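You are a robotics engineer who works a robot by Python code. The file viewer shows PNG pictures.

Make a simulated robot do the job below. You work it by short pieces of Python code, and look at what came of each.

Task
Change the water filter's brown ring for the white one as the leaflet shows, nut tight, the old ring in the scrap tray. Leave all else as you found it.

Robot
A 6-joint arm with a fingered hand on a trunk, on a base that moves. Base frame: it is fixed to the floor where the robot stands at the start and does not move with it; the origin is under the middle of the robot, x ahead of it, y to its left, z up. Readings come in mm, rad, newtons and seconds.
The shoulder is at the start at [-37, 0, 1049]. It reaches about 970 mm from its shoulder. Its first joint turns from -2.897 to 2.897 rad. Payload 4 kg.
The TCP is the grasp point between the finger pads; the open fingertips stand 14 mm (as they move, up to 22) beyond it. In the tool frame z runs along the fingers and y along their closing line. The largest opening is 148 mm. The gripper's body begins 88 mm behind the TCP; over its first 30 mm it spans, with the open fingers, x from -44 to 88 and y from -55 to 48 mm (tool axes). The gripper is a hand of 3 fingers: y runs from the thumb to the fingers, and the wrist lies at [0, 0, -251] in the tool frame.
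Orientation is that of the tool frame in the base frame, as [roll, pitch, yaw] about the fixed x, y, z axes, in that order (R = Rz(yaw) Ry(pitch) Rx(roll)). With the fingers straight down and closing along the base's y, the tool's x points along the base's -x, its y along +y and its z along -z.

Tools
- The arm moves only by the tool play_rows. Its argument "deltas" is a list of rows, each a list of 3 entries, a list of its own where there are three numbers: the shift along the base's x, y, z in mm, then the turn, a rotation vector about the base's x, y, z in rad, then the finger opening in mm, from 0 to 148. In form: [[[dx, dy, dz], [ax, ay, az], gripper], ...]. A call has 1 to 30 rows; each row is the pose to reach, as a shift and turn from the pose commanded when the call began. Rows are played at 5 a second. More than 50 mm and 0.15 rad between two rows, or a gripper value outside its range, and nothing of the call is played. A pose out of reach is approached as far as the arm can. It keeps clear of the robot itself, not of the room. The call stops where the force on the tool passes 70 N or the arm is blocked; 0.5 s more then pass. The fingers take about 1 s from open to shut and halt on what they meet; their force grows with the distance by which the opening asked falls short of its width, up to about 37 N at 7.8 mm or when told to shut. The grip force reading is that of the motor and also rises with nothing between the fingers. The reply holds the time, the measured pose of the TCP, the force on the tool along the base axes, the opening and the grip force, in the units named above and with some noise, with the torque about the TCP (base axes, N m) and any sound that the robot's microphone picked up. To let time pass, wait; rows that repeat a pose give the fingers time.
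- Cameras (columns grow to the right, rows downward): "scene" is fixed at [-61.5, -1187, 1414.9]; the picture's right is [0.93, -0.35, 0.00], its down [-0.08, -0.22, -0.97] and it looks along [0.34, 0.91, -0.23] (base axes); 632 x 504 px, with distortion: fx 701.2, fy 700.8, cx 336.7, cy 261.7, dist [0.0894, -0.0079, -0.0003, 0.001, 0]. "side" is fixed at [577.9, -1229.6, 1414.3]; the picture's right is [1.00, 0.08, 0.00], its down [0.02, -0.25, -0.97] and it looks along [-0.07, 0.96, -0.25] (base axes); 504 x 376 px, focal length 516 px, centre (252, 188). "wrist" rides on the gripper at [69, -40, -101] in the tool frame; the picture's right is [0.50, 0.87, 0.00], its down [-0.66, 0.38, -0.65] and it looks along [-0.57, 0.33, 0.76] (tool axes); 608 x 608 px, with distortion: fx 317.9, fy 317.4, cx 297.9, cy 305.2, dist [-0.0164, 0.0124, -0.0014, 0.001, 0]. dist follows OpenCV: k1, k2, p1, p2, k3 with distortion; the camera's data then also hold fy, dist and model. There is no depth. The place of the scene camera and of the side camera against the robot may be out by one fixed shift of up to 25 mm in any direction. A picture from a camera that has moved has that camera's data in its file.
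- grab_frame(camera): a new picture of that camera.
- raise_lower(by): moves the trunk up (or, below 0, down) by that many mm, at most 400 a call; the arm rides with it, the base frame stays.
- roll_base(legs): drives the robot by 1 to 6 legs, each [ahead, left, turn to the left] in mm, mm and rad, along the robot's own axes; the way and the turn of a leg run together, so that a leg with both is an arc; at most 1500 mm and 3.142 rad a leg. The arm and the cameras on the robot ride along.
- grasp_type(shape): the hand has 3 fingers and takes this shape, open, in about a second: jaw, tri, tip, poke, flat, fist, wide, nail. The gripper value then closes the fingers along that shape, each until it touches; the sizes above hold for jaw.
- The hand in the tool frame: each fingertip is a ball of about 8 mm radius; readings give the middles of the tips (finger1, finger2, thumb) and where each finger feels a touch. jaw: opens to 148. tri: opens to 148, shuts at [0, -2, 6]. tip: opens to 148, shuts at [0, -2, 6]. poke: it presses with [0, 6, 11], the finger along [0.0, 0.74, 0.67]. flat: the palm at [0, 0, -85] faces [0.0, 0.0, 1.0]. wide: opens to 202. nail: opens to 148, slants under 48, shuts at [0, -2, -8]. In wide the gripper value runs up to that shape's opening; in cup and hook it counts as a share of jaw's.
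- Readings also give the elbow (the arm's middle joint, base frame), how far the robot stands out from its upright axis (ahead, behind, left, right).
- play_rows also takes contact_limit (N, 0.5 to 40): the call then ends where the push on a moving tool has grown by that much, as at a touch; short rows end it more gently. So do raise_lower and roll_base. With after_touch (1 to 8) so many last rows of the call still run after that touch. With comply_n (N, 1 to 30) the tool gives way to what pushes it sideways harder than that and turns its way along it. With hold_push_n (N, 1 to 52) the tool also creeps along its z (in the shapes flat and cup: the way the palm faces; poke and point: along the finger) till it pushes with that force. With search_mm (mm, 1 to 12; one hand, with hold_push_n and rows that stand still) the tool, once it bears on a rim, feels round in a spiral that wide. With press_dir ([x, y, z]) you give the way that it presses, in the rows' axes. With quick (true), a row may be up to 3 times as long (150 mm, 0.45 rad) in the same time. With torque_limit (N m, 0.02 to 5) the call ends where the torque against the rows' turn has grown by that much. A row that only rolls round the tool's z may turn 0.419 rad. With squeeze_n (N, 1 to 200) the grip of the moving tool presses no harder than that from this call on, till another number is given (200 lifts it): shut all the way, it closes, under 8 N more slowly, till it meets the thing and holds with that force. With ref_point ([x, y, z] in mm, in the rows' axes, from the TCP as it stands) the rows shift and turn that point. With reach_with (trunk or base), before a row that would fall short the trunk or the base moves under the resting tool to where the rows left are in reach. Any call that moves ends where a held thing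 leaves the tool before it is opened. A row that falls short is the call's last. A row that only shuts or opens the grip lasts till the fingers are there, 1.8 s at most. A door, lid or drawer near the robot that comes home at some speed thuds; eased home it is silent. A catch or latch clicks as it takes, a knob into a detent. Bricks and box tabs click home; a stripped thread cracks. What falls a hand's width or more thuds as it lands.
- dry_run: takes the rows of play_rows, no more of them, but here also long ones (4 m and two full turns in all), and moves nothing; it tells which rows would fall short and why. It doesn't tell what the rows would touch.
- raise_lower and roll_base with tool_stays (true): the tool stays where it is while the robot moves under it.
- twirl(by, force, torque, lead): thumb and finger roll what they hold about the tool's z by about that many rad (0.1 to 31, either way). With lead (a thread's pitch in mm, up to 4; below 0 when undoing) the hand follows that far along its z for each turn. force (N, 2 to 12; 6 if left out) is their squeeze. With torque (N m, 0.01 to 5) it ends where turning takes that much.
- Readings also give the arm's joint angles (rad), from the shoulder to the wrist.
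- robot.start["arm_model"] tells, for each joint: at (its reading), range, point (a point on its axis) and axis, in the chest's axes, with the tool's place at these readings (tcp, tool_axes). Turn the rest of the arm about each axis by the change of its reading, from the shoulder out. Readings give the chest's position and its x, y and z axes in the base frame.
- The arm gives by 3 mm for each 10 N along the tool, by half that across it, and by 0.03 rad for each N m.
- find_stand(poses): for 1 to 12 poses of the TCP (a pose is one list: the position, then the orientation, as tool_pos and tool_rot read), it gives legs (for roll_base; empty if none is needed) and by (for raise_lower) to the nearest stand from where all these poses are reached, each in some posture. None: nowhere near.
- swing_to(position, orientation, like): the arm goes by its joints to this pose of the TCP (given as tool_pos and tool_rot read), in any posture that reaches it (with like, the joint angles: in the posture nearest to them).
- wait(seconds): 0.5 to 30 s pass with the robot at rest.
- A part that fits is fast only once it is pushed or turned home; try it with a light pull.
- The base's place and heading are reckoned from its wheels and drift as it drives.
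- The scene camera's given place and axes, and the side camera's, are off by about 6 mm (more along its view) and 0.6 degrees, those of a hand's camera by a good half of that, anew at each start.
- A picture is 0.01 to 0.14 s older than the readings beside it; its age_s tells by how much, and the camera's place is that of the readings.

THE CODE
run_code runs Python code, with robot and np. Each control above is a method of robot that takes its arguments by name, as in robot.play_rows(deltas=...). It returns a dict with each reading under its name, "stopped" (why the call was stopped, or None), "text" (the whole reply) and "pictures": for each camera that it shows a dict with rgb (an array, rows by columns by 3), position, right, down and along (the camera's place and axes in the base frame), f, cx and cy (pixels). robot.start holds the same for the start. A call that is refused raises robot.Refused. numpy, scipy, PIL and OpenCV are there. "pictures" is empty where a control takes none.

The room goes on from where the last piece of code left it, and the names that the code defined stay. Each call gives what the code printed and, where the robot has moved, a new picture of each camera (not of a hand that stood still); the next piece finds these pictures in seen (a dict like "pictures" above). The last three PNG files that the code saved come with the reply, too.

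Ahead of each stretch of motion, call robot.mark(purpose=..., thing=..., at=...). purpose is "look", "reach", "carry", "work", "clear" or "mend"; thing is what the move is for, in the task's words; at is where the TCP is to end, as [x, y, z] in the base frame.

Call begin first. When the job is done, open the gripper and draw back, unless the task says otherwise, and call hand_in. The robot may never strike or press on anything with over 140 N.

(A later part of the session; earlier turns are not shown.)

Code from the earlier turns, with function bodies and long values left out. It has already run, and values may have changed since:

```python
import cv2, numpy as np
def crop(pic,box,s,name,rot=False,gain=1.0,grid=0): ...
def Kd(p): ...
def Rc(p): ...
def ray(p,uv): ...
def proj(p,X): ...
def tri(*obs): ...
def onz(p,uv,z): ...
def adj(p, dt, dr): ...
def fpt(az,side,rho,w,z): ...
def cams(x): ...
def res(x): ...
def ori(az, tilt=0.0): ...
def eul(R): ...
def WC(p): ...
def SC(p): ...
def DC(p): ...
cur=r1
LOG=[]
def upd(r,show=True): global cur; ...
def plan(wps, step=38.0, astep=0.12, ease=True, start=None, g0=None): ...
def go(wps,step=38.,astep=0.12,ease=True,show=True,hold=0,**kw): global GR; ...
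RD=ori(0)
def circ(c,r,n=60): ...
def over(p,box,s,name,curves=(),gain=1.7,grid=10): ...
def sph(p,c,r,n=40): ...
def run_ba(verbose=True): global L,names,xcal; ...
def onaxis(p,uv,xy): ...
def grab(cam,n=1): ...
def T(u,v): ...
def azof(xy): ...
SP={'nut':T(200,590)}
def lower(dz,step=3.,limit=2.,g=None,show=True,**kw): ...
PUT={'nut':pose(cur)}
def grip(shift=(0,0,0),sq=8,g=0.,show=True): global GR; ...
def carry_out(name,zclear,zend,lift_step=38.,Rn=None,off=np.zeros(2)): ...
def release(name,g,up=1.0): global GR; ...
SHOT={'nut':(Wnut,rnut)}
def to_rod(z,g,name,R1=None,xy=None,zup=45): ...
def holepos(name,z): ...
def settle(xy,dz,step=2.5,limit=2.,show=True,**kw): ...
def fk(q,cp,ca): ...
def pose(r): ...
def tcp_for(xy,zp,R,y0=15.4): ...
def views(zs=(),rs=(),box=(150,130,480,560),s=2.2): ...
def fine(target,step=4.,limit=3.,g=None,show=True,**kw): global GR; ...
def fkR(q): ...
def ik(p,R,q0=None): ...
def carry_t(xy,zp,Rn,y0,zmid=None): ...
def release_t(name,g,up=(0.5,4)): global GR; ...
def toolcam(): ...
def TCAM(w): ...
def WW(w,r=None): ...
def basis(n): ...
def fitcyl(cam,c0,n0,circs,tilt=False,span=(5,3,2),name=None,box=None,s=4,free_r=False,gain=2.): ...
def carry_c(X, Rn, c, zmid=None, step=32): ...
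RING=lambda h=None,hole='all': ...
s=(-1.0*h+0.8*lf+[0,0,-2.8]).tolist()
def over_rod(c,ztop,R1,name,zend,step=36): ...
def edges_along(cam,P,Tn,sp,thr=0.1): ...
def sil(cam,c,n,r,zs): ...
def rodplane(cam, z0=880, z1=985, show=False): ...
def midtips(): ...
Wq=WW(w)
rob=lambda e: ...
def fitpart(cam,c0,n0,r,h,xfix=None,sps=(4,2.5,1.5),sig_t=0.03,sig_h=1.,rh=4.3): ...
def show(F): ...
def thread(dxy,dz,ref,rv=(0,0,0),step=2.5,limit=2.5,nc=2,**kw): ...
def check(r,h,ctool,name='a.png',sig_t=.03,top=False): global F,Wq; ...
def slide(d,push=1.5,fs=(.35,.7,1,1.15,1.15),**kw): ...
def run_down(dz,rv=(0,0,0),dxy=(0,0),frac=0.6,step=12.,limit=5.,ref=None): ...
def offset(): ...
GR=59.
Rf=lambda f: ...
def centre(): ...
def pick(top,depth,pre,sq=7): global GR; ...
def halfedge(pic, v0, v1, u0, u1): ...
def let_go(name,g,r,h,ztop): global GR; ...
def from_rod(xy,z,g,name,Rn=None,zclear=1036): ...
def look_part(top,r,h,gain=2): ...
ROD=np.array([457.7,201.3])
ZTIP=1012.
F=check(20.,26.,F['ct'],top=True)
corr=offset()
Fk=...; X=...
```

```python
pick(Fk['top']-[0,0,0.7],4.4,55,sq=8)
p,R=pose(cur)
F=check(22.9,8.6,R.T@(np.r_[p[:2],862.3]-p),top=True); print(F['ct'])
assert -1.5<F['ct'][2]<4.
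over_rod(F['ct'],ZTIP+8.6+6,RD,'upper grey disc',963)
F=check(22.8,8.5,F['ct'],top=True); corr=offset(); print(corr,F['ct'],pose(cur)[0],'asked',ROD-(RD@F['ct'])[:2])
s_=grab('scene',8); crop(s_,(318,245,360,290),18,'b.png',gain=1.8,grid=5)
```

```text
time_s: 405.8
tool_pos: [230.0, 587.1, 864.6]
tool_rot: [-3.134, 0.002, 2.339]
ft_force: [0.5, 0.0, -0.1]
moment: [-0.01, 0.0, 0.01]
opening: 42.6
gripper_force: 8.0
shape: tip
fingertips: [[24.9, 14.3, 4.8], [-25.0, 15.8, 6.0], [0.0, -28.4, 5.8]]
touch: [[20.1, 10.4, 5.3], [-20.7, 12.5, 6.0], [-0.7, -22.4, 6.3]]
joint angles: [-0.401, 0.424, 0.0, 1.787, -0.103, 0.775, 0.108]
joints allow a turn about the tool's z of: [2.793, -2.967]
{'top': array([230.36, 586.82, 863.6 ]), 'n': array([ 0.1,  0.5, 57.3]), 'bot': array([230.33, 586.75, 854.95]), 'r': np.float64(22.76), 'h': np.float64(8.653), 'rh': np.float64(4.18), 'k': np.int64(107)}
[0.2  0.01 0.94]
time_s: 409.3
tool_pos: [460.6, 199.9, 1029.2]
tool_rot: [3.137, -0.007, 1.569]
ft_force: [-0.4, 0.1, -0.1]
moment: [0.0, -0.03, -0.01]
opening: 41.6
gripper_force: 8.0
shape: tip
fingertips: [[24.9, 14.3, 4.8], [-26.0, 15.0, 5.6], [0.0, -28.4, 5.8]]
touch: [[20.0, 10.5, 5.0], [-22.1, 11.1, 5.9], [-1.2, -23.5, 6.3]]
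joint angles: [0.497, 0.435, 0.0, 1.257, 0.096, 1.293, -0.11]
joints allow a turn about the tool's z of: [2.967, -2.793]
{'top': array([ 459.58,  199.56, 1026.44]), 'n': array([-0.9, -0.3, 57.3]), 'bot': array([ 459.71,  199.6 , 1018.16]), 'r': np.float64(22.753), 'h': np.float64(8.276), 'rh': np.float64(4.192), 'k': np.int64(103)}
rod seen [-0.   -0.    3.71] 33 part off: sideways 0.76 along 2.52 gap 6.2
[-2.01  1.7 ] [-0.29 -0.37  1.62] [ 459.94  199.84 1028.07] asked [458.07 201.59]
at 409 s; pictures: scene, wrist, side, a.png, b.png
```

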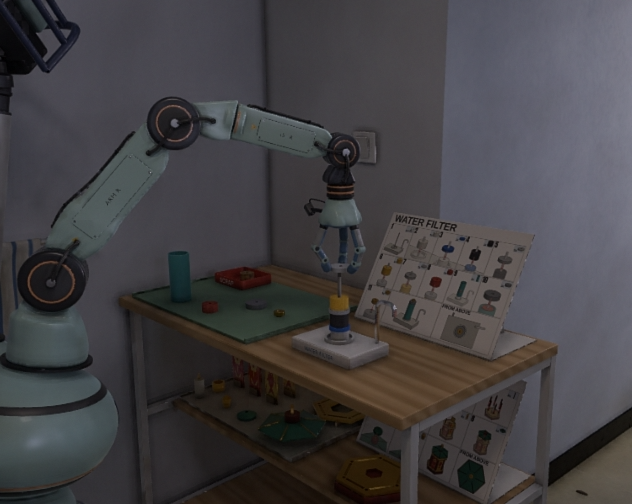

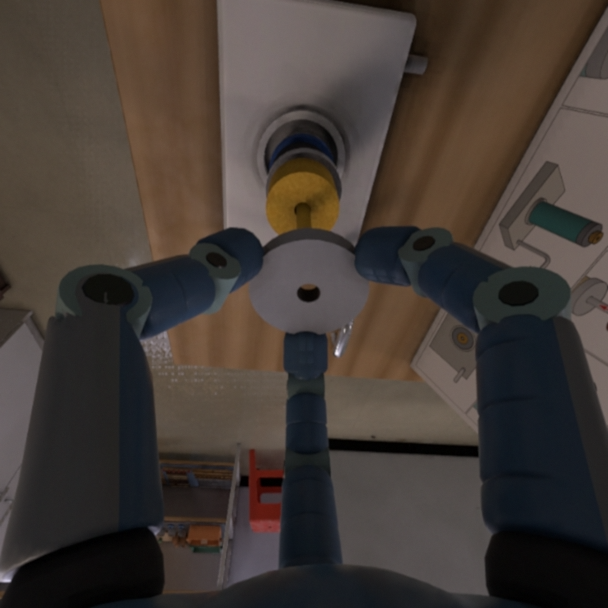

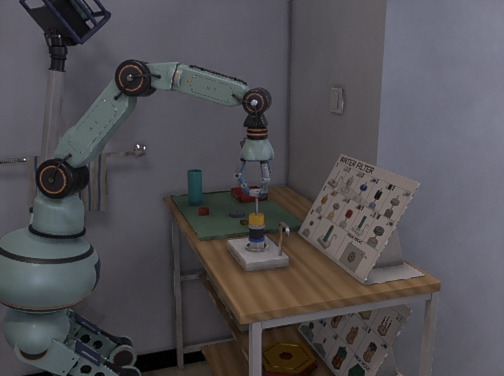

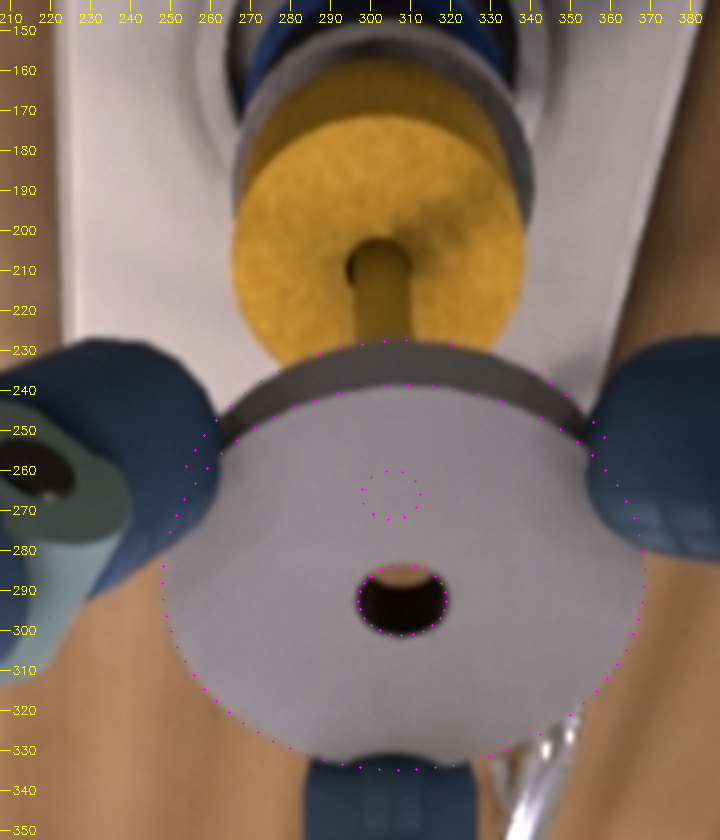

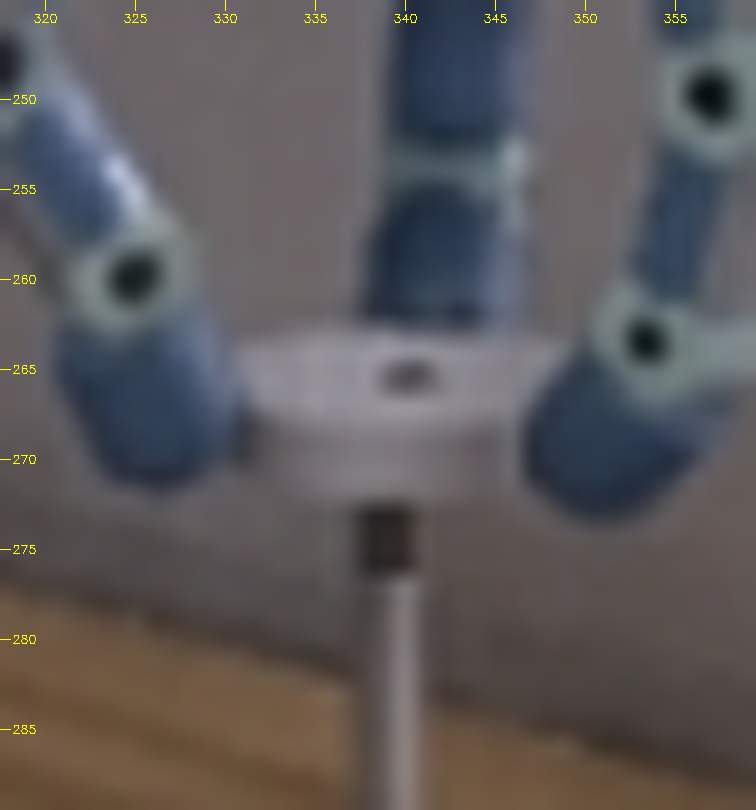

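```python
print(pose(cur), GR, F, PUT)
```

```text
(array([ 459.94,  199.84, 1028.07]), array([[ 0.  ,  1.  ,  0.  ],
       [ 1.  , -0.  ,  0.01],
       [ 0.01,  0.  , -1.  ]])) 0.0 {'top': array([ 459.58,  199.56, 1026.44]), 'n': array([-0.02, -0.  ,  1.  ]), 'bot': array([ 459.71,  199.6 , 1018.16]), 'r': np.float64(22.7529052039298), 'h': np.float64(8.27628216564928), 'rh': np.float64(4.191792088336693), 'k': 103, 'pts': array([[ 482.33,  199.56, 1026.79],
       [ 482.24,  201.54, 1026.8 ],
       [ 481.98,  203.51, 1026.8 ],
       [ 481.55,  205.45, 1026.8 ],
       [ 480.96,  207.34, 1026.8 ],
       [ 480.2 ,  209.18, 1026.8 ],
       [ 479.28,  210.94, 1026.79],
       [ 478.22,  212.61, 1026.78],
       [ 477.01,  214.19, 1026.77],
       [ 475.67,  215.65, 1026.76],
       [ 474.2 ,  216.99, 1026.74],
       [ 472.63,  218.2 , 1026.72],
       [ 470.95,  219.27, 1026.7 ],
       [ 469.19,  220.18, 1026.68],
       [ 467.36,  220.94, 1026.66],
       [ 465.47,  221.54, 1026.63],
       [ 463.53,  221.97, 1026.6 ],
       [ 461.56,  222.23, 1026.57],
       [ 459.58,  222.31, 1026.54],
       [ 457.6 ,  222.23, 1026.51],
       [ 455.63,  221.97, 1026.48],
       [ 453.69,  221.54, 1026.45],
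       [ 451.8 ,  220.94, 1026.42],
       [ 449.96,  220.18, 1026.38],
       [ 448.2 ,  219.27, 1026.35],
       [ 446.53,  218.2 , 1026.32],
       [ 444.96,  216.99, 1026.29],
       [ 443.49,  215.65, 1026.26],
       [ 442.15,  214.19, 1026.24],
       [ 440.94,  212.61, 1026.21],
       [ 439.88,  210.94, 1026.19],
       [ 438.96,  209.18, 1026.16],
       [ 438.2 ,  207.34, 1026.14],
       [ 437.6 ,  205.45, 1026.13],
       [ 437.18,  203.51, 1026.11],
       [ 436.92,  201.54, 1026.1 ],
       [ 436.83,  199.56, 1026.09],
       [ 436.92,  197.58, 1026.08],
       [ 437.18,  195.61, 1026.07],
       [ 437.61,  193.67, 1026.07],
       [ 438.2 ,  191.78, 1026.07],
       [ 438.96,  189.95, 1026.08],
       [ 439.88,  188.19, 1026.08],
       [ 440.95,  186.51, 1026.09],
       [ 442.15,  184.94, 1026.1 ],
       [ 443.49,  183.47, 1026.11],
       [ 444.96,  182.13, 1026.13],
       [ 446.53,  180.92, 1026.15],
       [ 448.21,  179.86, 1026.17],
       [ 449.97,  178.94, 1026.19],
       [ 451.8 ,  178.18, 1026.22],
       [ 453.69,  177.58, 1026.24],
       [ 455.63,  177.15, 1026.27],
       [ 457.6 ,  176.9 , 1026.3 ],
       [ 459.58,  176.81, 1026.33],
       [ 461.56,  176.9 , 1026.36],
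       [ 463.53,  177.15, 1026.39],
       [ 465.47,  177.58, 1026.43],
       [ 467.36,  178.18, 1026.46],
       [ 469.2 ,  178.94, 1026.49],
       [ 470.96,  179.86, 1026.52],
       [ 472.63,  180.92, 1026.55],
       [ 474.2 ,  182.13, 1026.58],
       [ 475.67,  183.47, 1026.61],
       [ 477.01,  184.94, 1026.64],
       [ 478.22,  186.51, 1026.66],
       [ 479.28,  188.19, 1026.69],
       [ 480.2 ,  189.95, 1026.71],
       [ 480.96,  191.78, 1026.73],
       [ 481.56,  193.67, 1026.75],
       [ 481.99,  195.61, 1026.76],
       [ 482.24,  197.58, 1026.78],
       [ 463.77,  199.56, 1026.5 ],
       [ 463.63,  200.65, 1026.5 ],
       [ 463.21,  201.66, 1026.5 ],
       [ 462.54,  202.53, 1026.5 ],
       [ 461.68,  203.19, 1026.49],
       [ 460.66,  203.61, 1026.47],
       [ 459.58,  203.75, 1026.46],
       [ 458.5 ,  203.61, 1026.44],
       [ 457.48,  203.19, 1026.42],
       [ 456.62,  202.53, 1026.41],
       [ 455.95,  201.66, 1026.39],
       [ 455.53,  200.65, 1026.38],
       [ 455.39,  199.56, 1026.37],
       [ 455.53,  198.48, 1026.37],
       [ 455.95,  197.47, 1026.37],
       [ 456.62,  196.6 , 1026.38],
       [ 457.48,  195.93, 1026.39],
       [ 458.5 ,  195.51, 1026.4 ],
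       [ 459.58,  195.37, 1026.42],
       [ 460.67,  195.51, 1026.44],
       [ 461.68,  195.93, 1026.45],
       [ 462.54,  196.6 , 1026.47],
       [ 463.21,  197.47, 1026.48],
       [ 463.63,  198.48, 1026.49],
       [ 469.32,  220.22, 1018.41],
       [ 467.49,  220.98, 1018.38],
       [ 465.59,  221.58, 1018.35],
       [ 463.66,  222.01, 1018.33],
       [ 461.69,  222.27, 1018.3 ],
       [ 459.71,  222.35, 1018.27],
       [ 457.72,  222.27, 1018.24],
       [ 455.76,  222.01, 1018.21],
       [ 453.82,  221.58, 1018.17],
       [ 451.93,  220.98, 1018.14],
       [ 450.09,  220.22, 1018.11],
       [ 448.33,  219.3 , 1018.08],
       [ 446.66,  218.24, 1018.05],
       [ 445.08,  217.03, 1018.02],
       [ 443.62,  215.69, 1017.99],
       [ 442.28,  214.22, 1017.96],
       [ 441.07,  212.65, 1017.94],
       [ 440.  ,  210.98, 1017.91],
       [ 439.09,  209.22, 1017.89],
       [ 438.33,  207.38, 1017.87],
       [ 437.73,  205.49, 1017.85],
       [ 437.3 ,  203.55, 1017.84],
       [ 437.04,  201.58, 1017.82],
       [ 436.96,  199.6 , 1017.81],
       [ 437.04,  197.62, 1017.8 ]]), 'ct': array([-0.29, -0.37,  1.62])} {'nut': (array([395.4, 478.2, 843.9]), array([[-0.43,  0.9 , -0.  ],
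       [ 0.9 ,  0.43, -0.  ],
       [-0.  , -0.  , -1.  ]])), 'cap': (array([358.6, 576.6, 843.9]), array([[-0.58,  0.81, -0.  ],
       [ 0.81,  0.58,  0.  ],
       [ 0.  , -0.  , -1.  ]])), 'sleeve': (array([178.5, 718.9, 953.8]), array([[-0.84,  0.55,  0.  ],
       [ 0.55,  0.84, -0.01],
       [-0.01, -0.  , -1.  ]])), 'red': (array([232.9, 583.8, 848.8]), array([[-0.69,  0.72, -0.  ],
       [ 0.72,  0.69, -0.  ],
       [ 0.  , -0.  , -1.  ]])), 'grey7': (array([232. , 587.2, 863.4]), array([[-0.69,  0.72,  0.  ],
       [ 0.72,  0.69, -0.  ],
       [-0.  , -0.  , -1.  ]])), 'yellow': (array([268.67, 501.99, 851.23]), array([[-0.56,  0.83,  0.  ],
       [ 0.83,  0.56,  0.  ],
       [ 0.  ,  0.  , -1.  ]])), 'grey5': (array([270.42, 501.12, 868.29]), array([[-0.56,  0.83, -0.  ],
       [ 0.83,  0.56, -0.  ],
       [-0.  , -0.01, -1.  ]])), 'black': (array([421.59, 602.98, 858.94]), array([[-0.56,  0.76,  0.33],
       [ 0.83,  0.51,  0.23],
       [ 0.01,  0.4 , -0.92]])), 'blue': (array([423.3 , 607.15, 868.75]), array([[-0.56,  0.76,  0.33],
       [ 0.83,  0.51,  0.23],
       [ 0.  ,  0.4 , -0.91]])), 'brown': (array([386.72, 820.84, 858.  ]), array([[-0.81,  0.55,  0.22],
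       [ 0.59,  0.75,  0.31],
       [ 0.  ,  0.38, -0.92]]))}
at 409 s; pictures: none, as the robot has not moved
```

```python
robot.mark(purpose="carry",thing="upper grey disc",at=[457.7,201.3,963])
thread((-0.9,0.5),15,F['bot'],rv=(0,0.01,0))
check(22.8,8.3,F['ct'],top=True); print(offset())
```

```text
time_s: 410.8
tool_pos: [459.2, 201.5, 1014.8]
tool_rot: [-3.132, -0.001, 1.573]
ft_force: [-0.8, 1.0, 0.1]
moment: [0.01, 0.02, -0.01]
opening: 41.6
gripper_force: 7.8
shape: tip
fingertips: [[24.9, 14.3, 4.8], [-26.0, 15.0, 5.6], [0.0, -28.4, 5.8]]
touch: [[19.8, 11.4, 4.7], [-22.0, 11.1, 6.5], [-0.5, -22.4, 5.5]]
joint angles: [0.49, 0.445, 0.0, 1.279, 0.089, 1.267, -0.105]
joints allow a turn about the tool's z of: [2.967, -2.793]
{'top': array([ 458.48,  200.91, 1012.41]), 'n': array([-0.2,  0.3, 57.3]), 'bot': array([ 458.5 ,  200.87, 1004.21]), 'r': np.float64(22.753), 'h': np.float64(8.199), 'rh': np.float64(4.33), 'k': np.int64(100)}
rod seen [-1.61 -0.03  3.88] 26 part off: sideways 2.06 along 0.79 gap -7.8
[-2.16 -0.43]
at 411 s; pictures: scene, wrist, side, a.png
```

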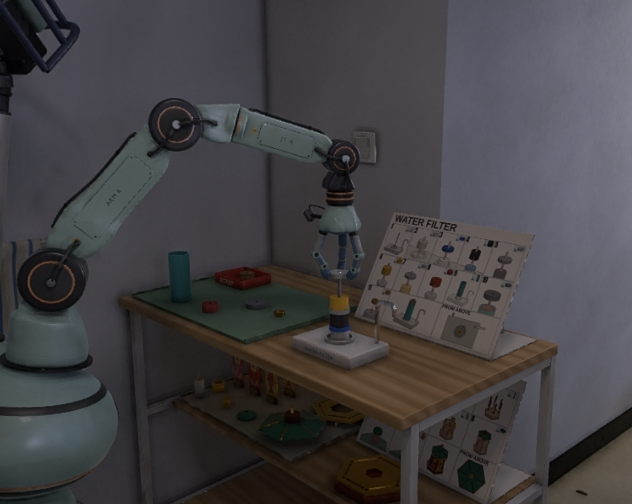

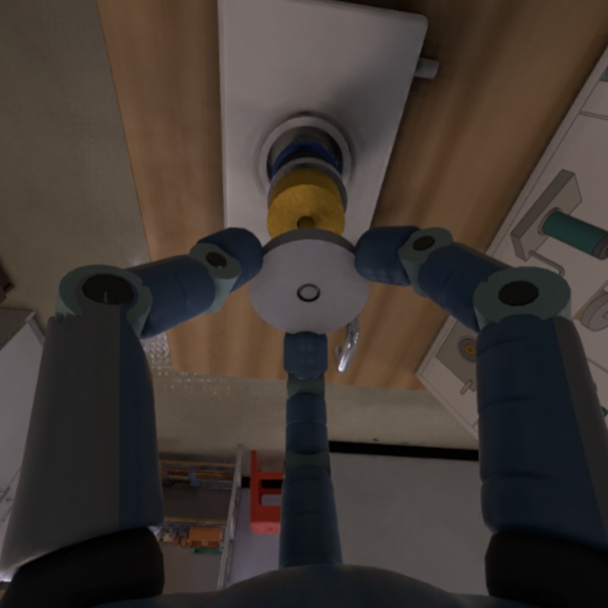

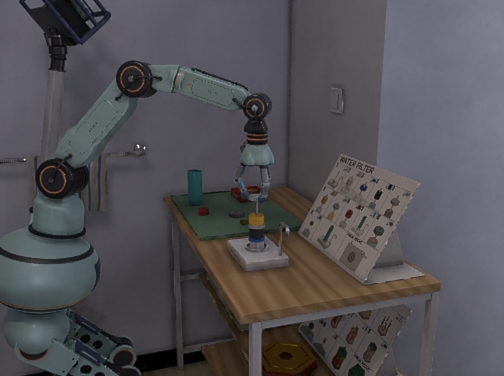

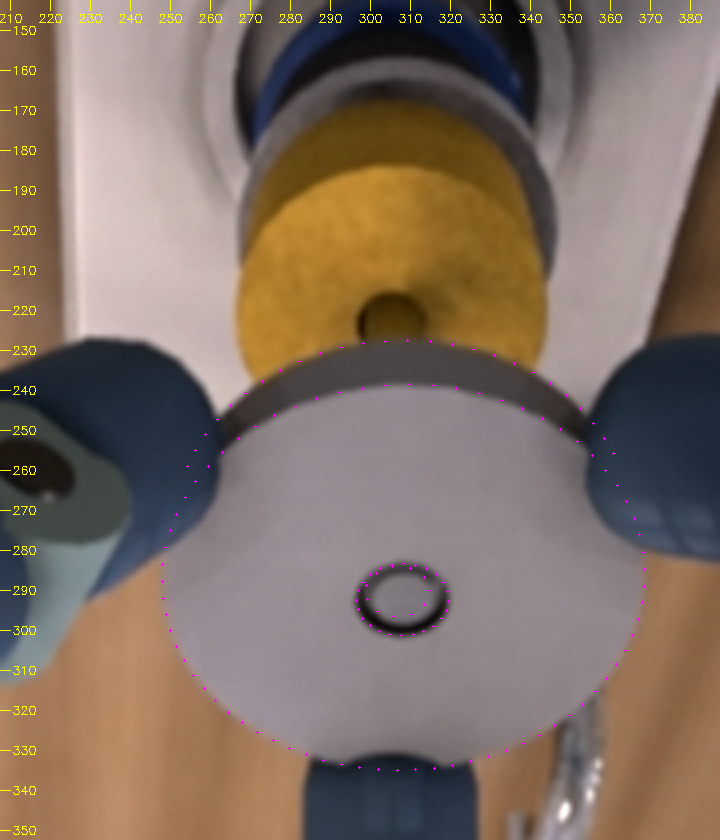

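```python
run_down(51.5,dxy=(-0.5,0.1),frac=0.3,ref=pose(cur)[0])
```

```text
time_s: 411.8
tool_pos: [459.2, 201.1, 1011.7]
tool_rot: [-3.133, -0.001, 1.573]
ft_force: [0.2, 1.0, 2.2]
moment: [0.01, 0.01, -0.02]
opening: 41.7
gripper_force: 8.1
shape: tip
fingertips: [[24.5, 13.7, 4.7], [-26.4, 14.5, 6.3], [0.0, -28.4, 5.8]]
touch: [[20.1, 10.6, 5.4], [-22.0, 11.1, 6.2], [-1.6, -23.3, 5.8]]
joint angles: [0.49, 0.447, 0.0, 1.283, 0.089, 1.26, -0.105]
joints allow a turn about the tool's z of: [2.967, -2.793]
stopped in row 1: the force on the tool changed by as much as was asked; the commanded pose now lies on the row's line, as far along as the tool got
at 412 s; pictures: scene, wrist, side
```

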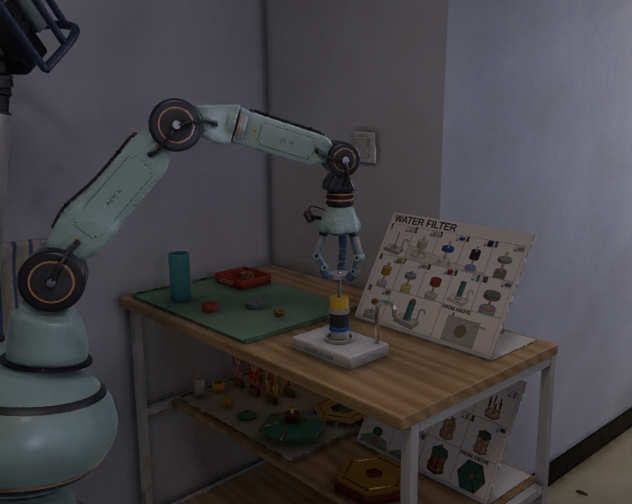

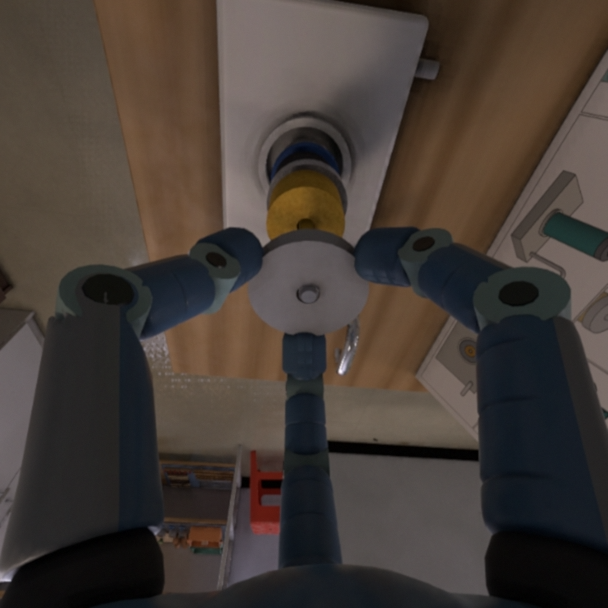

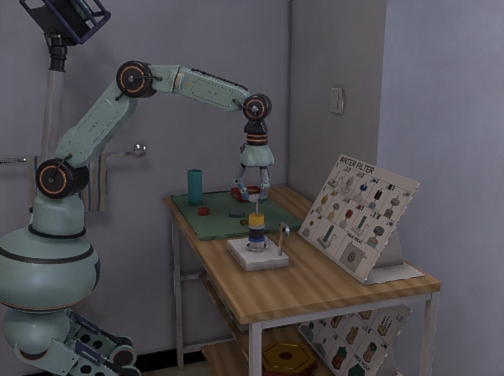

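```python
run_down(48.5,dxy=(-0.6,0.5),frac=0.2,ref=pose(cur)[0],step=10)
```

```text
time_s: 412.8
tool_pos: [457.7, 200.5, 1012.1]
tool_rot: [-3.133, -0.001, 1.573]
ft_force: [-0.6, 0.9, -0.1]
moment: [0.04, -0.01, 0.0]
opening: 41.7
gripper_force: 8.4
shape: tip
fingertips: [[24.5, 13.7, 4.7], [-26.4, 14.5, 6.3], [0.0, -28.4, 5.8]]
touch: [[20.4, 11.0, 5.3], [-22.2, 11.1, 6.2], [-1.3, -23.0, 5.8]]
joint angles: [0.49, 0.447, 0.0, 1.286, 0.089, 1.258, -0.105]
joints allow a turn about the tool's z of: [2.967, -2.793]
stopped in row 1: the force on the tool changed by as much as was asked; the commanded pose now lies on the row's line, as far along as the tool got
at 413 s; pictures: scene, wrist, side
```

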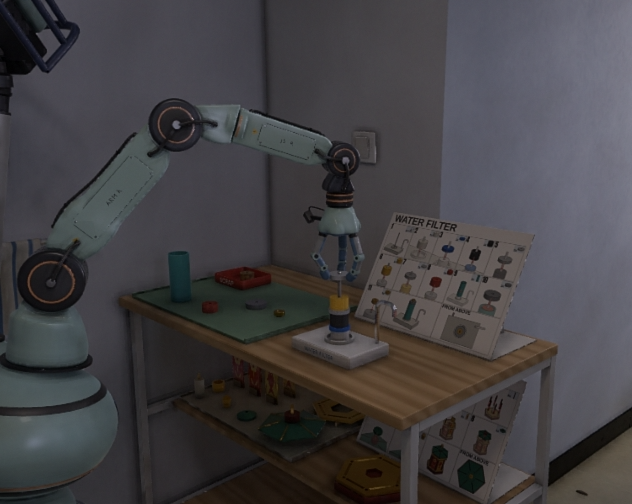

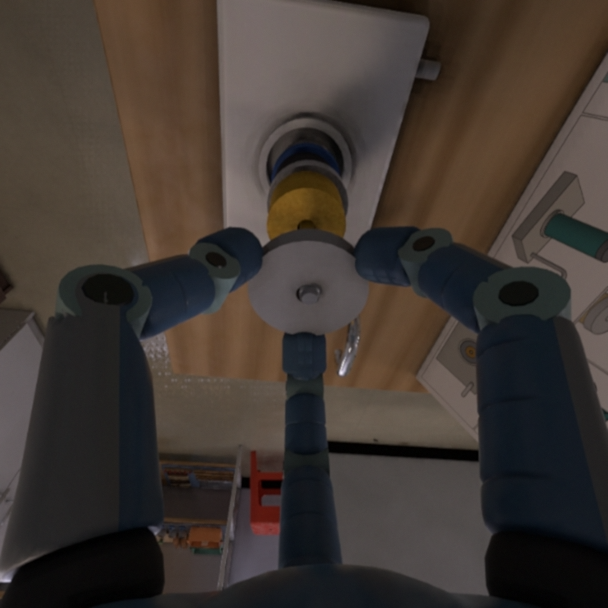

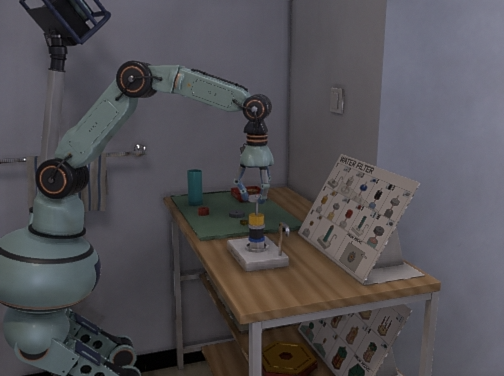

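```python
check(22.8,8.3,F['ct'],top=True); print(offset())
w=grab('wrist',6); crop(w,(285,270,335,320),14,'b.png',gain=1.8)
print(np.mean([r['ft_force'] for r in w['rs']],0), np.mean([r['moment'] for r in w['rs']],0), np.mean([r['tool_pos'] for r in w['rs']],0))
s=grab('scene',6); crop(s,(315,255,365,315),14,'c.png',gain=2)
```

```text
{'top': array([ 457.66,  199.99, 1009.69]), 'n': array([-0.2, -0.8, 57.3]), 'bot': array([ 457.69,  200.11, 1001.42]), 'r': np.float64(22.806), 'h': np.float64(8.268), 'rh': np.float64(4.61), 'k': np.int64(96)}
rod seen [0.62 0.   3.21] 25 part off: sideways -1.28 along 0.99 gap -10.6
[0.53 1.53]
Traceback (most recent call last):
  File "code92", line 3, in <module>
    print(np.mean([r['ft_force'] for r in w['rs']],0), np.mean([r['moment'] for r in w['rs']],0), np.mean([r['tool_pos'] for r in w['rs']],0))
                   ~^^^^^^^^^^^^
KeyError: 'ft_force'
at 413 s; pictures: a.png, b.png
```

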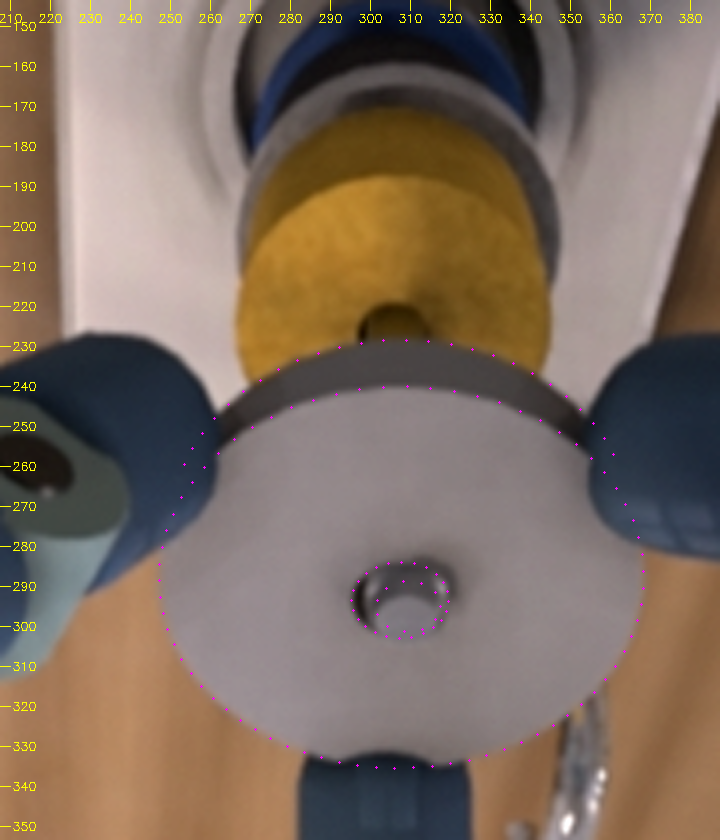

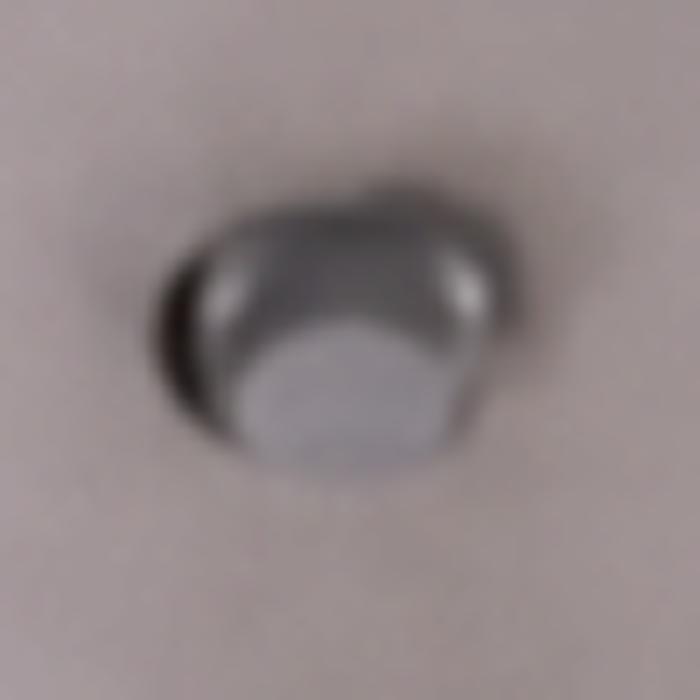

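```python
slide((0.55,0.75),push=2.0)
check(22.8,8.3,F['ct'],top=True); print(offset())
```

```text
time_s: 414.2
tool_pos: [459.1, 201.4, 1007.9]
tool_rot: [-3.133, -0.001, 1.573]
ft_force: [0.0, -0.1, 0.5]
moment: [-0.03, -0.01, 0.02]
opening: 41.1
gripper_force: 8.2
shape: tip
fingertips: [[24.8, 13.0, 4.8], [-26.3, 14.9, 5.7], [0.4, -28.8, 6.0]]
touch: [[20.5, 9.6, 4.2], [-21.1, 10.9, 6.2], [-1.3, -22.7, 5.7]]
joint angles: [0.489, 0.45, 0.0, 1.288, 0.089, 1.251, -0.105]
joints allow a turn about the tool's z of: [2.967, -2.793]
{'top': array([ 458.74,  200.58, 1005.98]), 'n': array([-0.4, -0.9, 57.3]), 'bot': array([458.8 , 200.71, 997.66]), 'r': np.float64(22.844), 'h': np.float64(8.327), 'rh': np.float64(3.776), 'k': np.int64(84)}
rod seen [ 0.42 -0.    3.41] 19 part off: sideways 0.20 along 1.09 gap -14.3
[-0.74  0.82]
at 414 s; pictures: scene, wrist, side, a.png
```

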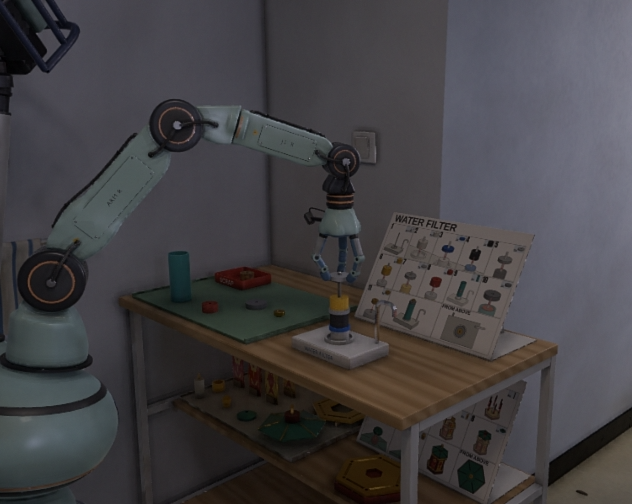

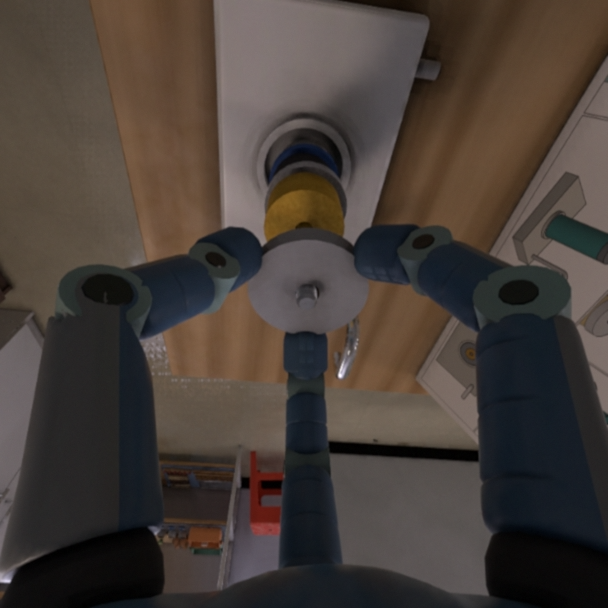

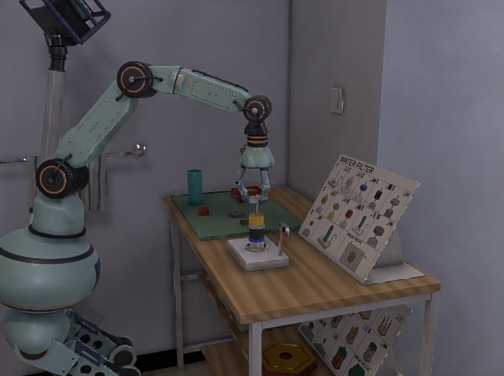

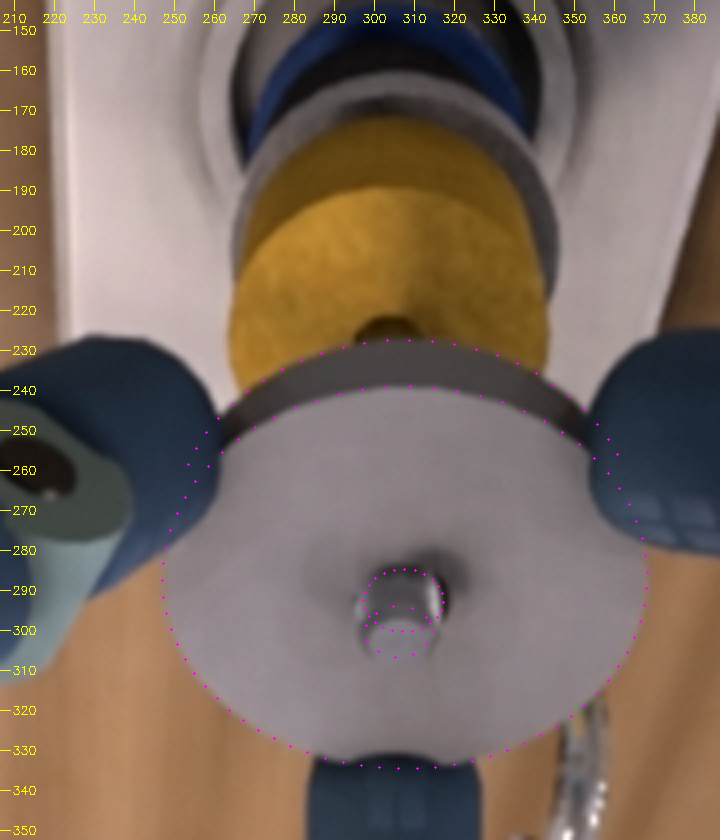

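```python
run_down(45,dxy=(-0.3,0.1),frac=0.3,ref=pose(cur)[0],step=11.5)
check(22.8,8.3,F['ct'],top=True)
```

```text
time_s: 416.4
tool_pos: [459.2, 200.5, 962.9]
tool_rot: [-3.133, -0.001, 1.573]
ft_force: [-0.7, 1.1, 2.0]
moment: [-0.01, 0.02, -0.01]
opening: 42.5
gripper_force: 7.9
shape: tip
fingertips: [[23.8, 13.2, 5.1], [-23.5, 12.5, 5.0], [0.9, -27.1, 4.7]]
touch: [[19.4, 10.5, 4.9], [-21.1, 11.4, 5.4], [-0.7, -24.7, 4.8]]
joint angles: [0.483, 0.485, 0.0, 1.358, 0.093, 1.147, -0.108]
joints allow a turn about the tool's z of: [2.967, -2.793]
{'top': array([457.95, 201.29, 964.06]), 'n': array([ 0.3, -0.2, 57.3]), 'bot': array([457.9 , 201.32, 955.61]), 'r': np.float64(22.687), 'h': np.float64(8.456), 'rh': np.float64(4.498), 'k': np.int64(89)}
at 416 s; pictures: scene, wrist, side, a.png
```

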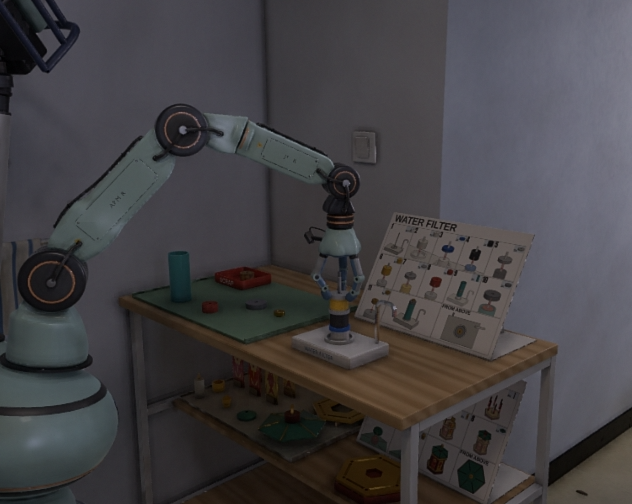

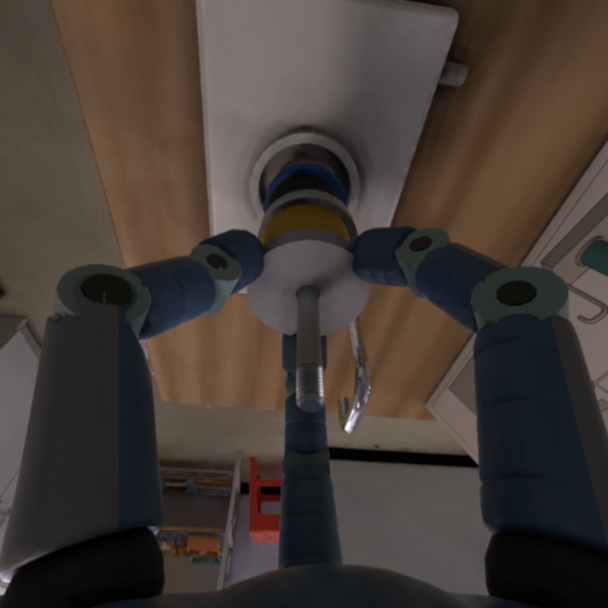

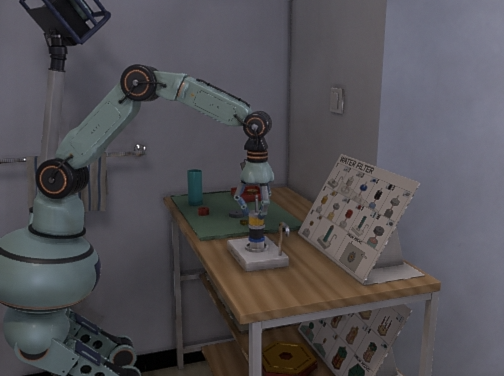

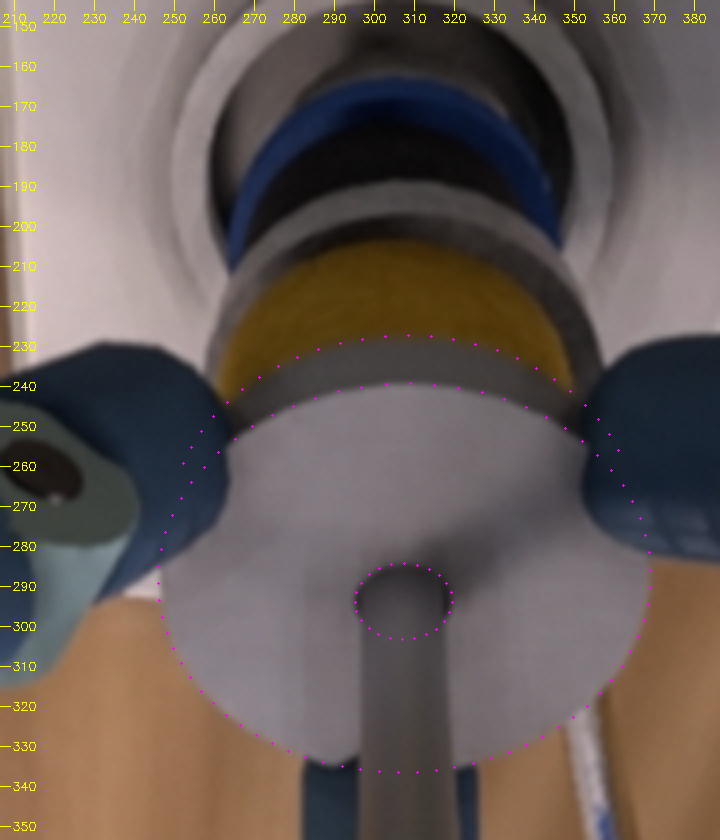

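```python
let_go("upper grey disc",66,22.8,8.3,962)
from_rod((232.8,584.3),867,62,"red ring")
Fk=look_part([232.8,584.3,854],20,24.5)
```

```text
{'top': array([458.05, 201.07, 963.72]), 'n': array([ 0. , -0. , 57.3]), 'bot': array([458.04, 201.07, 955.38]), 'r': np.float64(22.732), 'h': np.float64(8.343), 'rh': np.float64(4.479), 'k': np.int64(101)}
time_s: 421.3
tool_pos: [230.5, 581.9, 866.8]
tool_rot: [-3.137, -0.004, 2.333]
ft_force: [0.5, 0.5, -0.3]
moment: [0.01, -0.02, 0.03]
opening: 62.4
gripper_force: 0.1
shape: tip
fingertips: [[33.8, 20.1, 6.3], [-34.8, 19.4, 5.9], [-0.2, -40.2, 6.4]]
joint angles: [-0.391, 0.412, 0.0, 1.803, -0.094, 0.768, 0.098]
joints allow a turn about the tool's z of: [2.793, -2.967]
{'top': array([233.03, 584.04, 853.35]), 'n': array([-0. ,  0. , 57.3]), 'bot': array([233.03, 584.04, 828.87]), 'r': np.float64(20.014), 'h': np.float64(24.478), 'rh': np.float64(4.239), 'k': np.int64(115)}
at 421 s; pictures: scene, wrist, side, b.png, a.png
```

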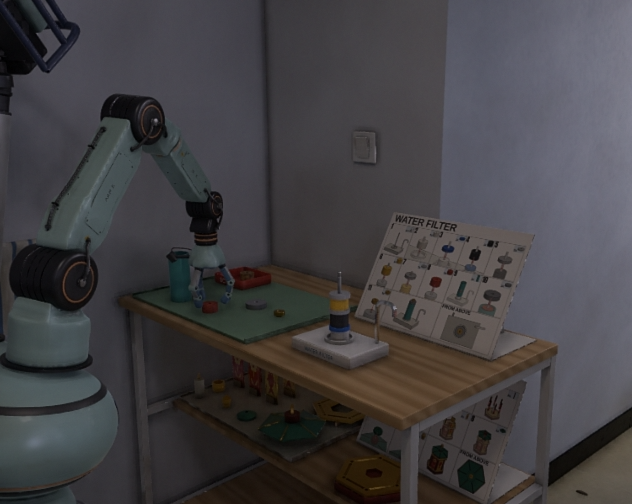

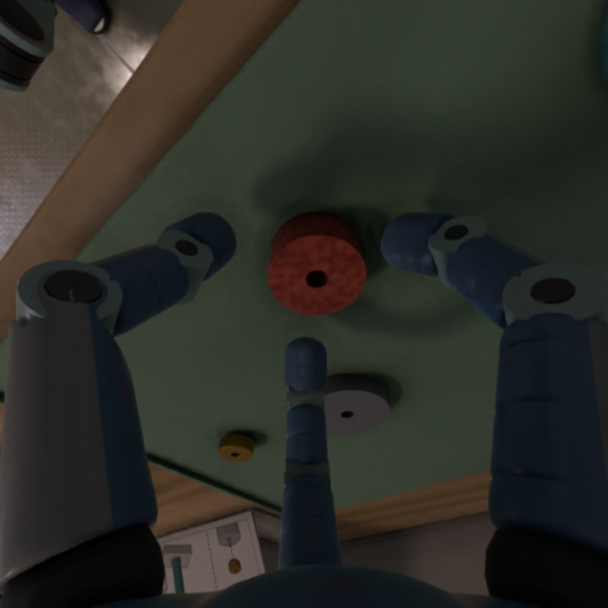

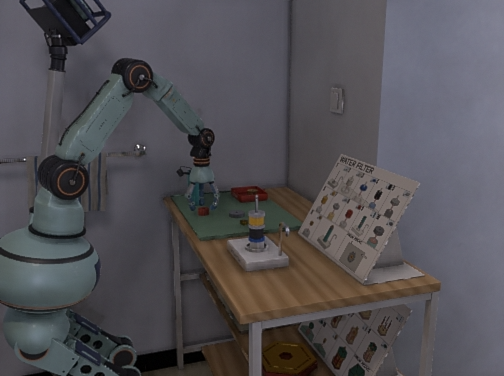

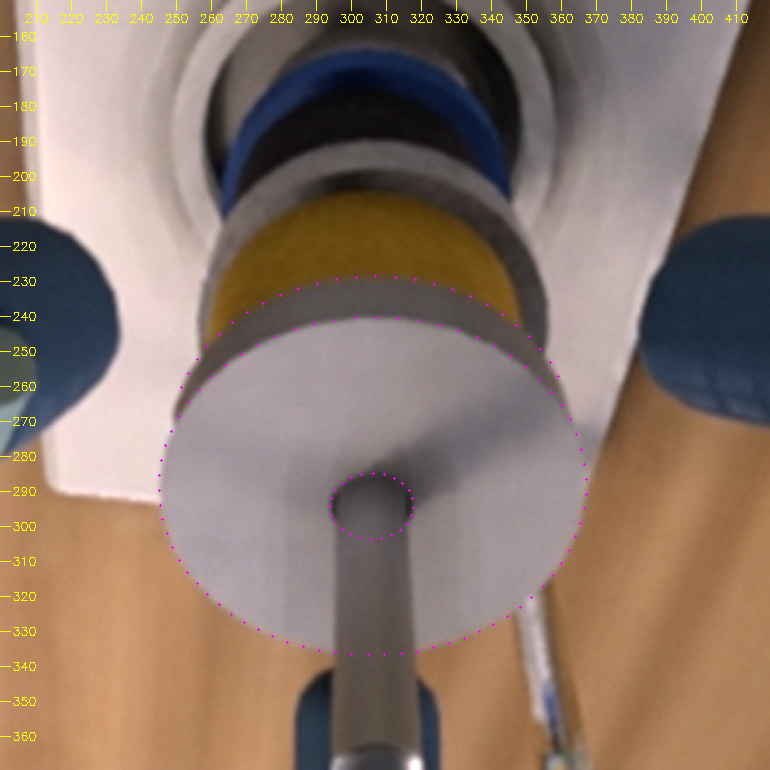

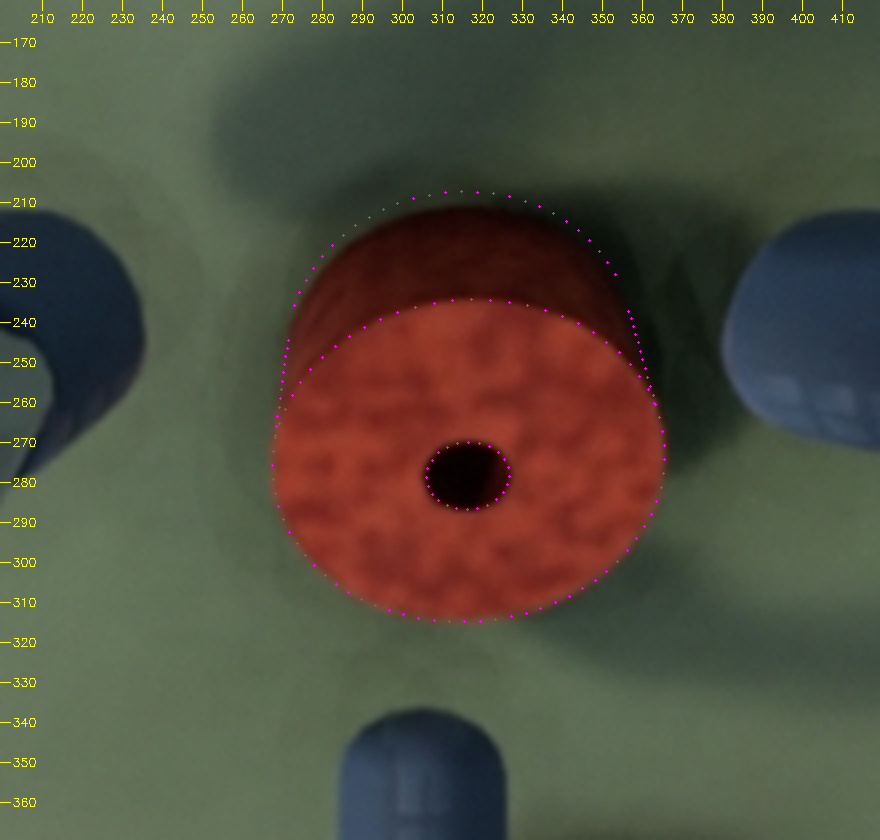

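```python
print(SHOT.keys(), type(SP), len(LOG))
for k in SHOT: print(k, type(SHOT[k]), list(SHOT[k].keys()) if isinstance(SHOT[k],dict) else len(SHOT[k]))
s=grab('scene',6); crop(s,(310,262,370,352),9,'c.png',gain=2)
Fk=fitpart(WW(grab('wrist',3)),np.array([233,584,853.]),[0,0,1.],20,21,sps=(4,2.5,1.5),sig_t=.003,sig_h=2); show(Fk)
# earlier scene pictures
idx=[i for i,r in enumerate(LOG) if r.get('pictures') and 'scene' in r['pictures']]
for i in idx[:60]: print(i,LOG[i]['time_s'],LOG[i]['tool_pos'],LOG[i]['opening'])
```

```text
dict_keys(['nut', 'cap', 'sleeve', 'red', 'grey7', 'yellow', 'grey5', 'black', 'blue', 'brown', 'white']) <class 'dict'> 111
nut <class 'tuple'> 2
cap <class 'tuple'> 2
sleeve <class 'tuple'> 2
red <class 'tuple'> 2
grey7 <class 'tuple'> 2
yellow <class 'tuple'> 2
grey5 <class 'tuple'> 2
black <class 'tuple'> 2
blue <class 'tuple'> 2
brown <class 'tuple'> 2
white <class 'tuple'> 2
{'top': array([232.95, 584.07, 853.45]), 'n': array([ 0. ,  0. , 57.3]), 'bot': array([232.95, 584.07, 832.87]), 'r': np.float64(20.007), 'h': np.float64(20.583), 'rh': np.float64(4.22), 'k': np.int64(139)}
at 421 s; pictures: c.png
```

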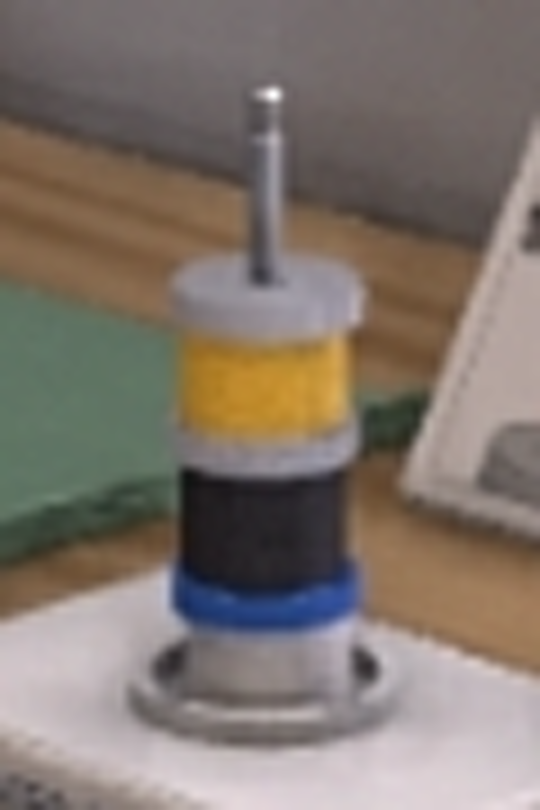

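```python
for k in ['red','grey7']:
    print(k,[ (type(x), list(x.keys()) if isinstance(x,dict) else None) for x in SHOT[k]])
print(SP.keys())
ims=[]
for k in SP:
    v=SP[k]
    print(k,type(v), list(v.keys())[:5] if isinstance(v,dict) else None)
```

```text
red [(<class 'dict'>, ['position', 'right', 'down', 'along', 'f', 'cx', 'cy', 'fy', 'dist', 'model', 'age_s', 'rgb', 'all', 'rs']), (<class 'dict'>, ['stopped', 'text', 'time_s', 'tool_pos', 'tool_rot', 'ft_force', 'moment', 'opening', 'gripper_force', 'shape', 'fingertips', 'joint angles', 'elbow', "joints allow a turn about the tool's z of", 'trunk travel left (down, up)', 'robot x, y, heading', 'stands out', 'chest position', 'chest axes', 'pictures'])]
grey7 [(<class 'dict'>, ['position', 'right', 'down', 'along', 'f', 'cx', 'cy', 'fy', 'dist', 'model', 'age_s', 'rgb', 'all', 'rs']), (<class 'dict'>, ['stopped', 'text', 'time_s', 'tool_pos', 'tool_rot', 'ft_force', 'moment', 'opening', 'gripper_force', 'shape', 'fingertips', 'joint angles', 'elbow', "joints allow a turn about the tool's z of", 'trunk travel left (down, up)', 'robot x, y, heading', 'stands out', 'chest position', 'chest axes', 'pictures'])]
dict_keys(['nut', 'cap', 'sleeve', 'red', 'yellow', 'black', 'grey7', 'grey5'])
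nut <class 'numpy.ndarray'> None
cap <class 'numpy.ndarray'> None
sleeve <class 'numpy.ndarray'> None
red <class 'numpy.ndarray'> None
yellow <class 'numpy.ndarray'> None
black <class 'numpy.ndarray'> None
grey7 <class 'numpy.ndarray'> None
grey5 <class 'numpy.ndarray'> None
at 421 s; pictures: none, as the robot has not moved
```

```python
for k,r_,h_,z in [('grey7',22.8,8.3,962),('red',20,21,985),('yellow',20,26,953)]:
    w,r=SHOT[k]; Fq=fitpart(WW(w,r),np.r_[ROD,z],[0,0,1.],r_,h_,sps=(7,4,2.5,1.5),sig_t=.003,sig_h=1); print(k,r['tool_pos']); show(Fq)
    over(WW(w,r),(200,150,420,370),3,'a_%s.png'%k,[Fq['pts']],gain=2)
```

```text
grey7 [230.9, 586.5, 862.8]
{'top': array([457.7, 201.3, 962. ]), 'n': array([ 0. ,  0. , 57.3]), 'bot': array([457.7, 201.3, 953.7]), 'r': np.float64(22.8), 'h': np.float64(8.3), 'rh': np.float64(4.3), 'k': np.int64(6)}
red [232.5, 585.0, 849.3]
{'top': array([457.7, 201.3, 985. ]), 'n': array([ 0. ,  0. , 57.3]), 'bot': array([457.7, 201.3, 964. ]), 'r': np.float64(20.0), 'h': np.float64(21.0), 'rh': np.float64(4.3), 'k': np.int64(6)}
yellow [269.2, 503.5, 852.3]
{'top': array([450.1 , 209.56, 957.4 ]), 'n': array([ 0. ,  0. , 57.3]), 'bot': array([450.1 , 209.55, 931.57]), 'r': np.float64(20.009), 'h': np.float64(25.831), 'rh': np.float64(4.3), 'k': np.int64(18)}
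at 421 s; pictures: a_grey7.png, a_red.png, a_yellow.png
```

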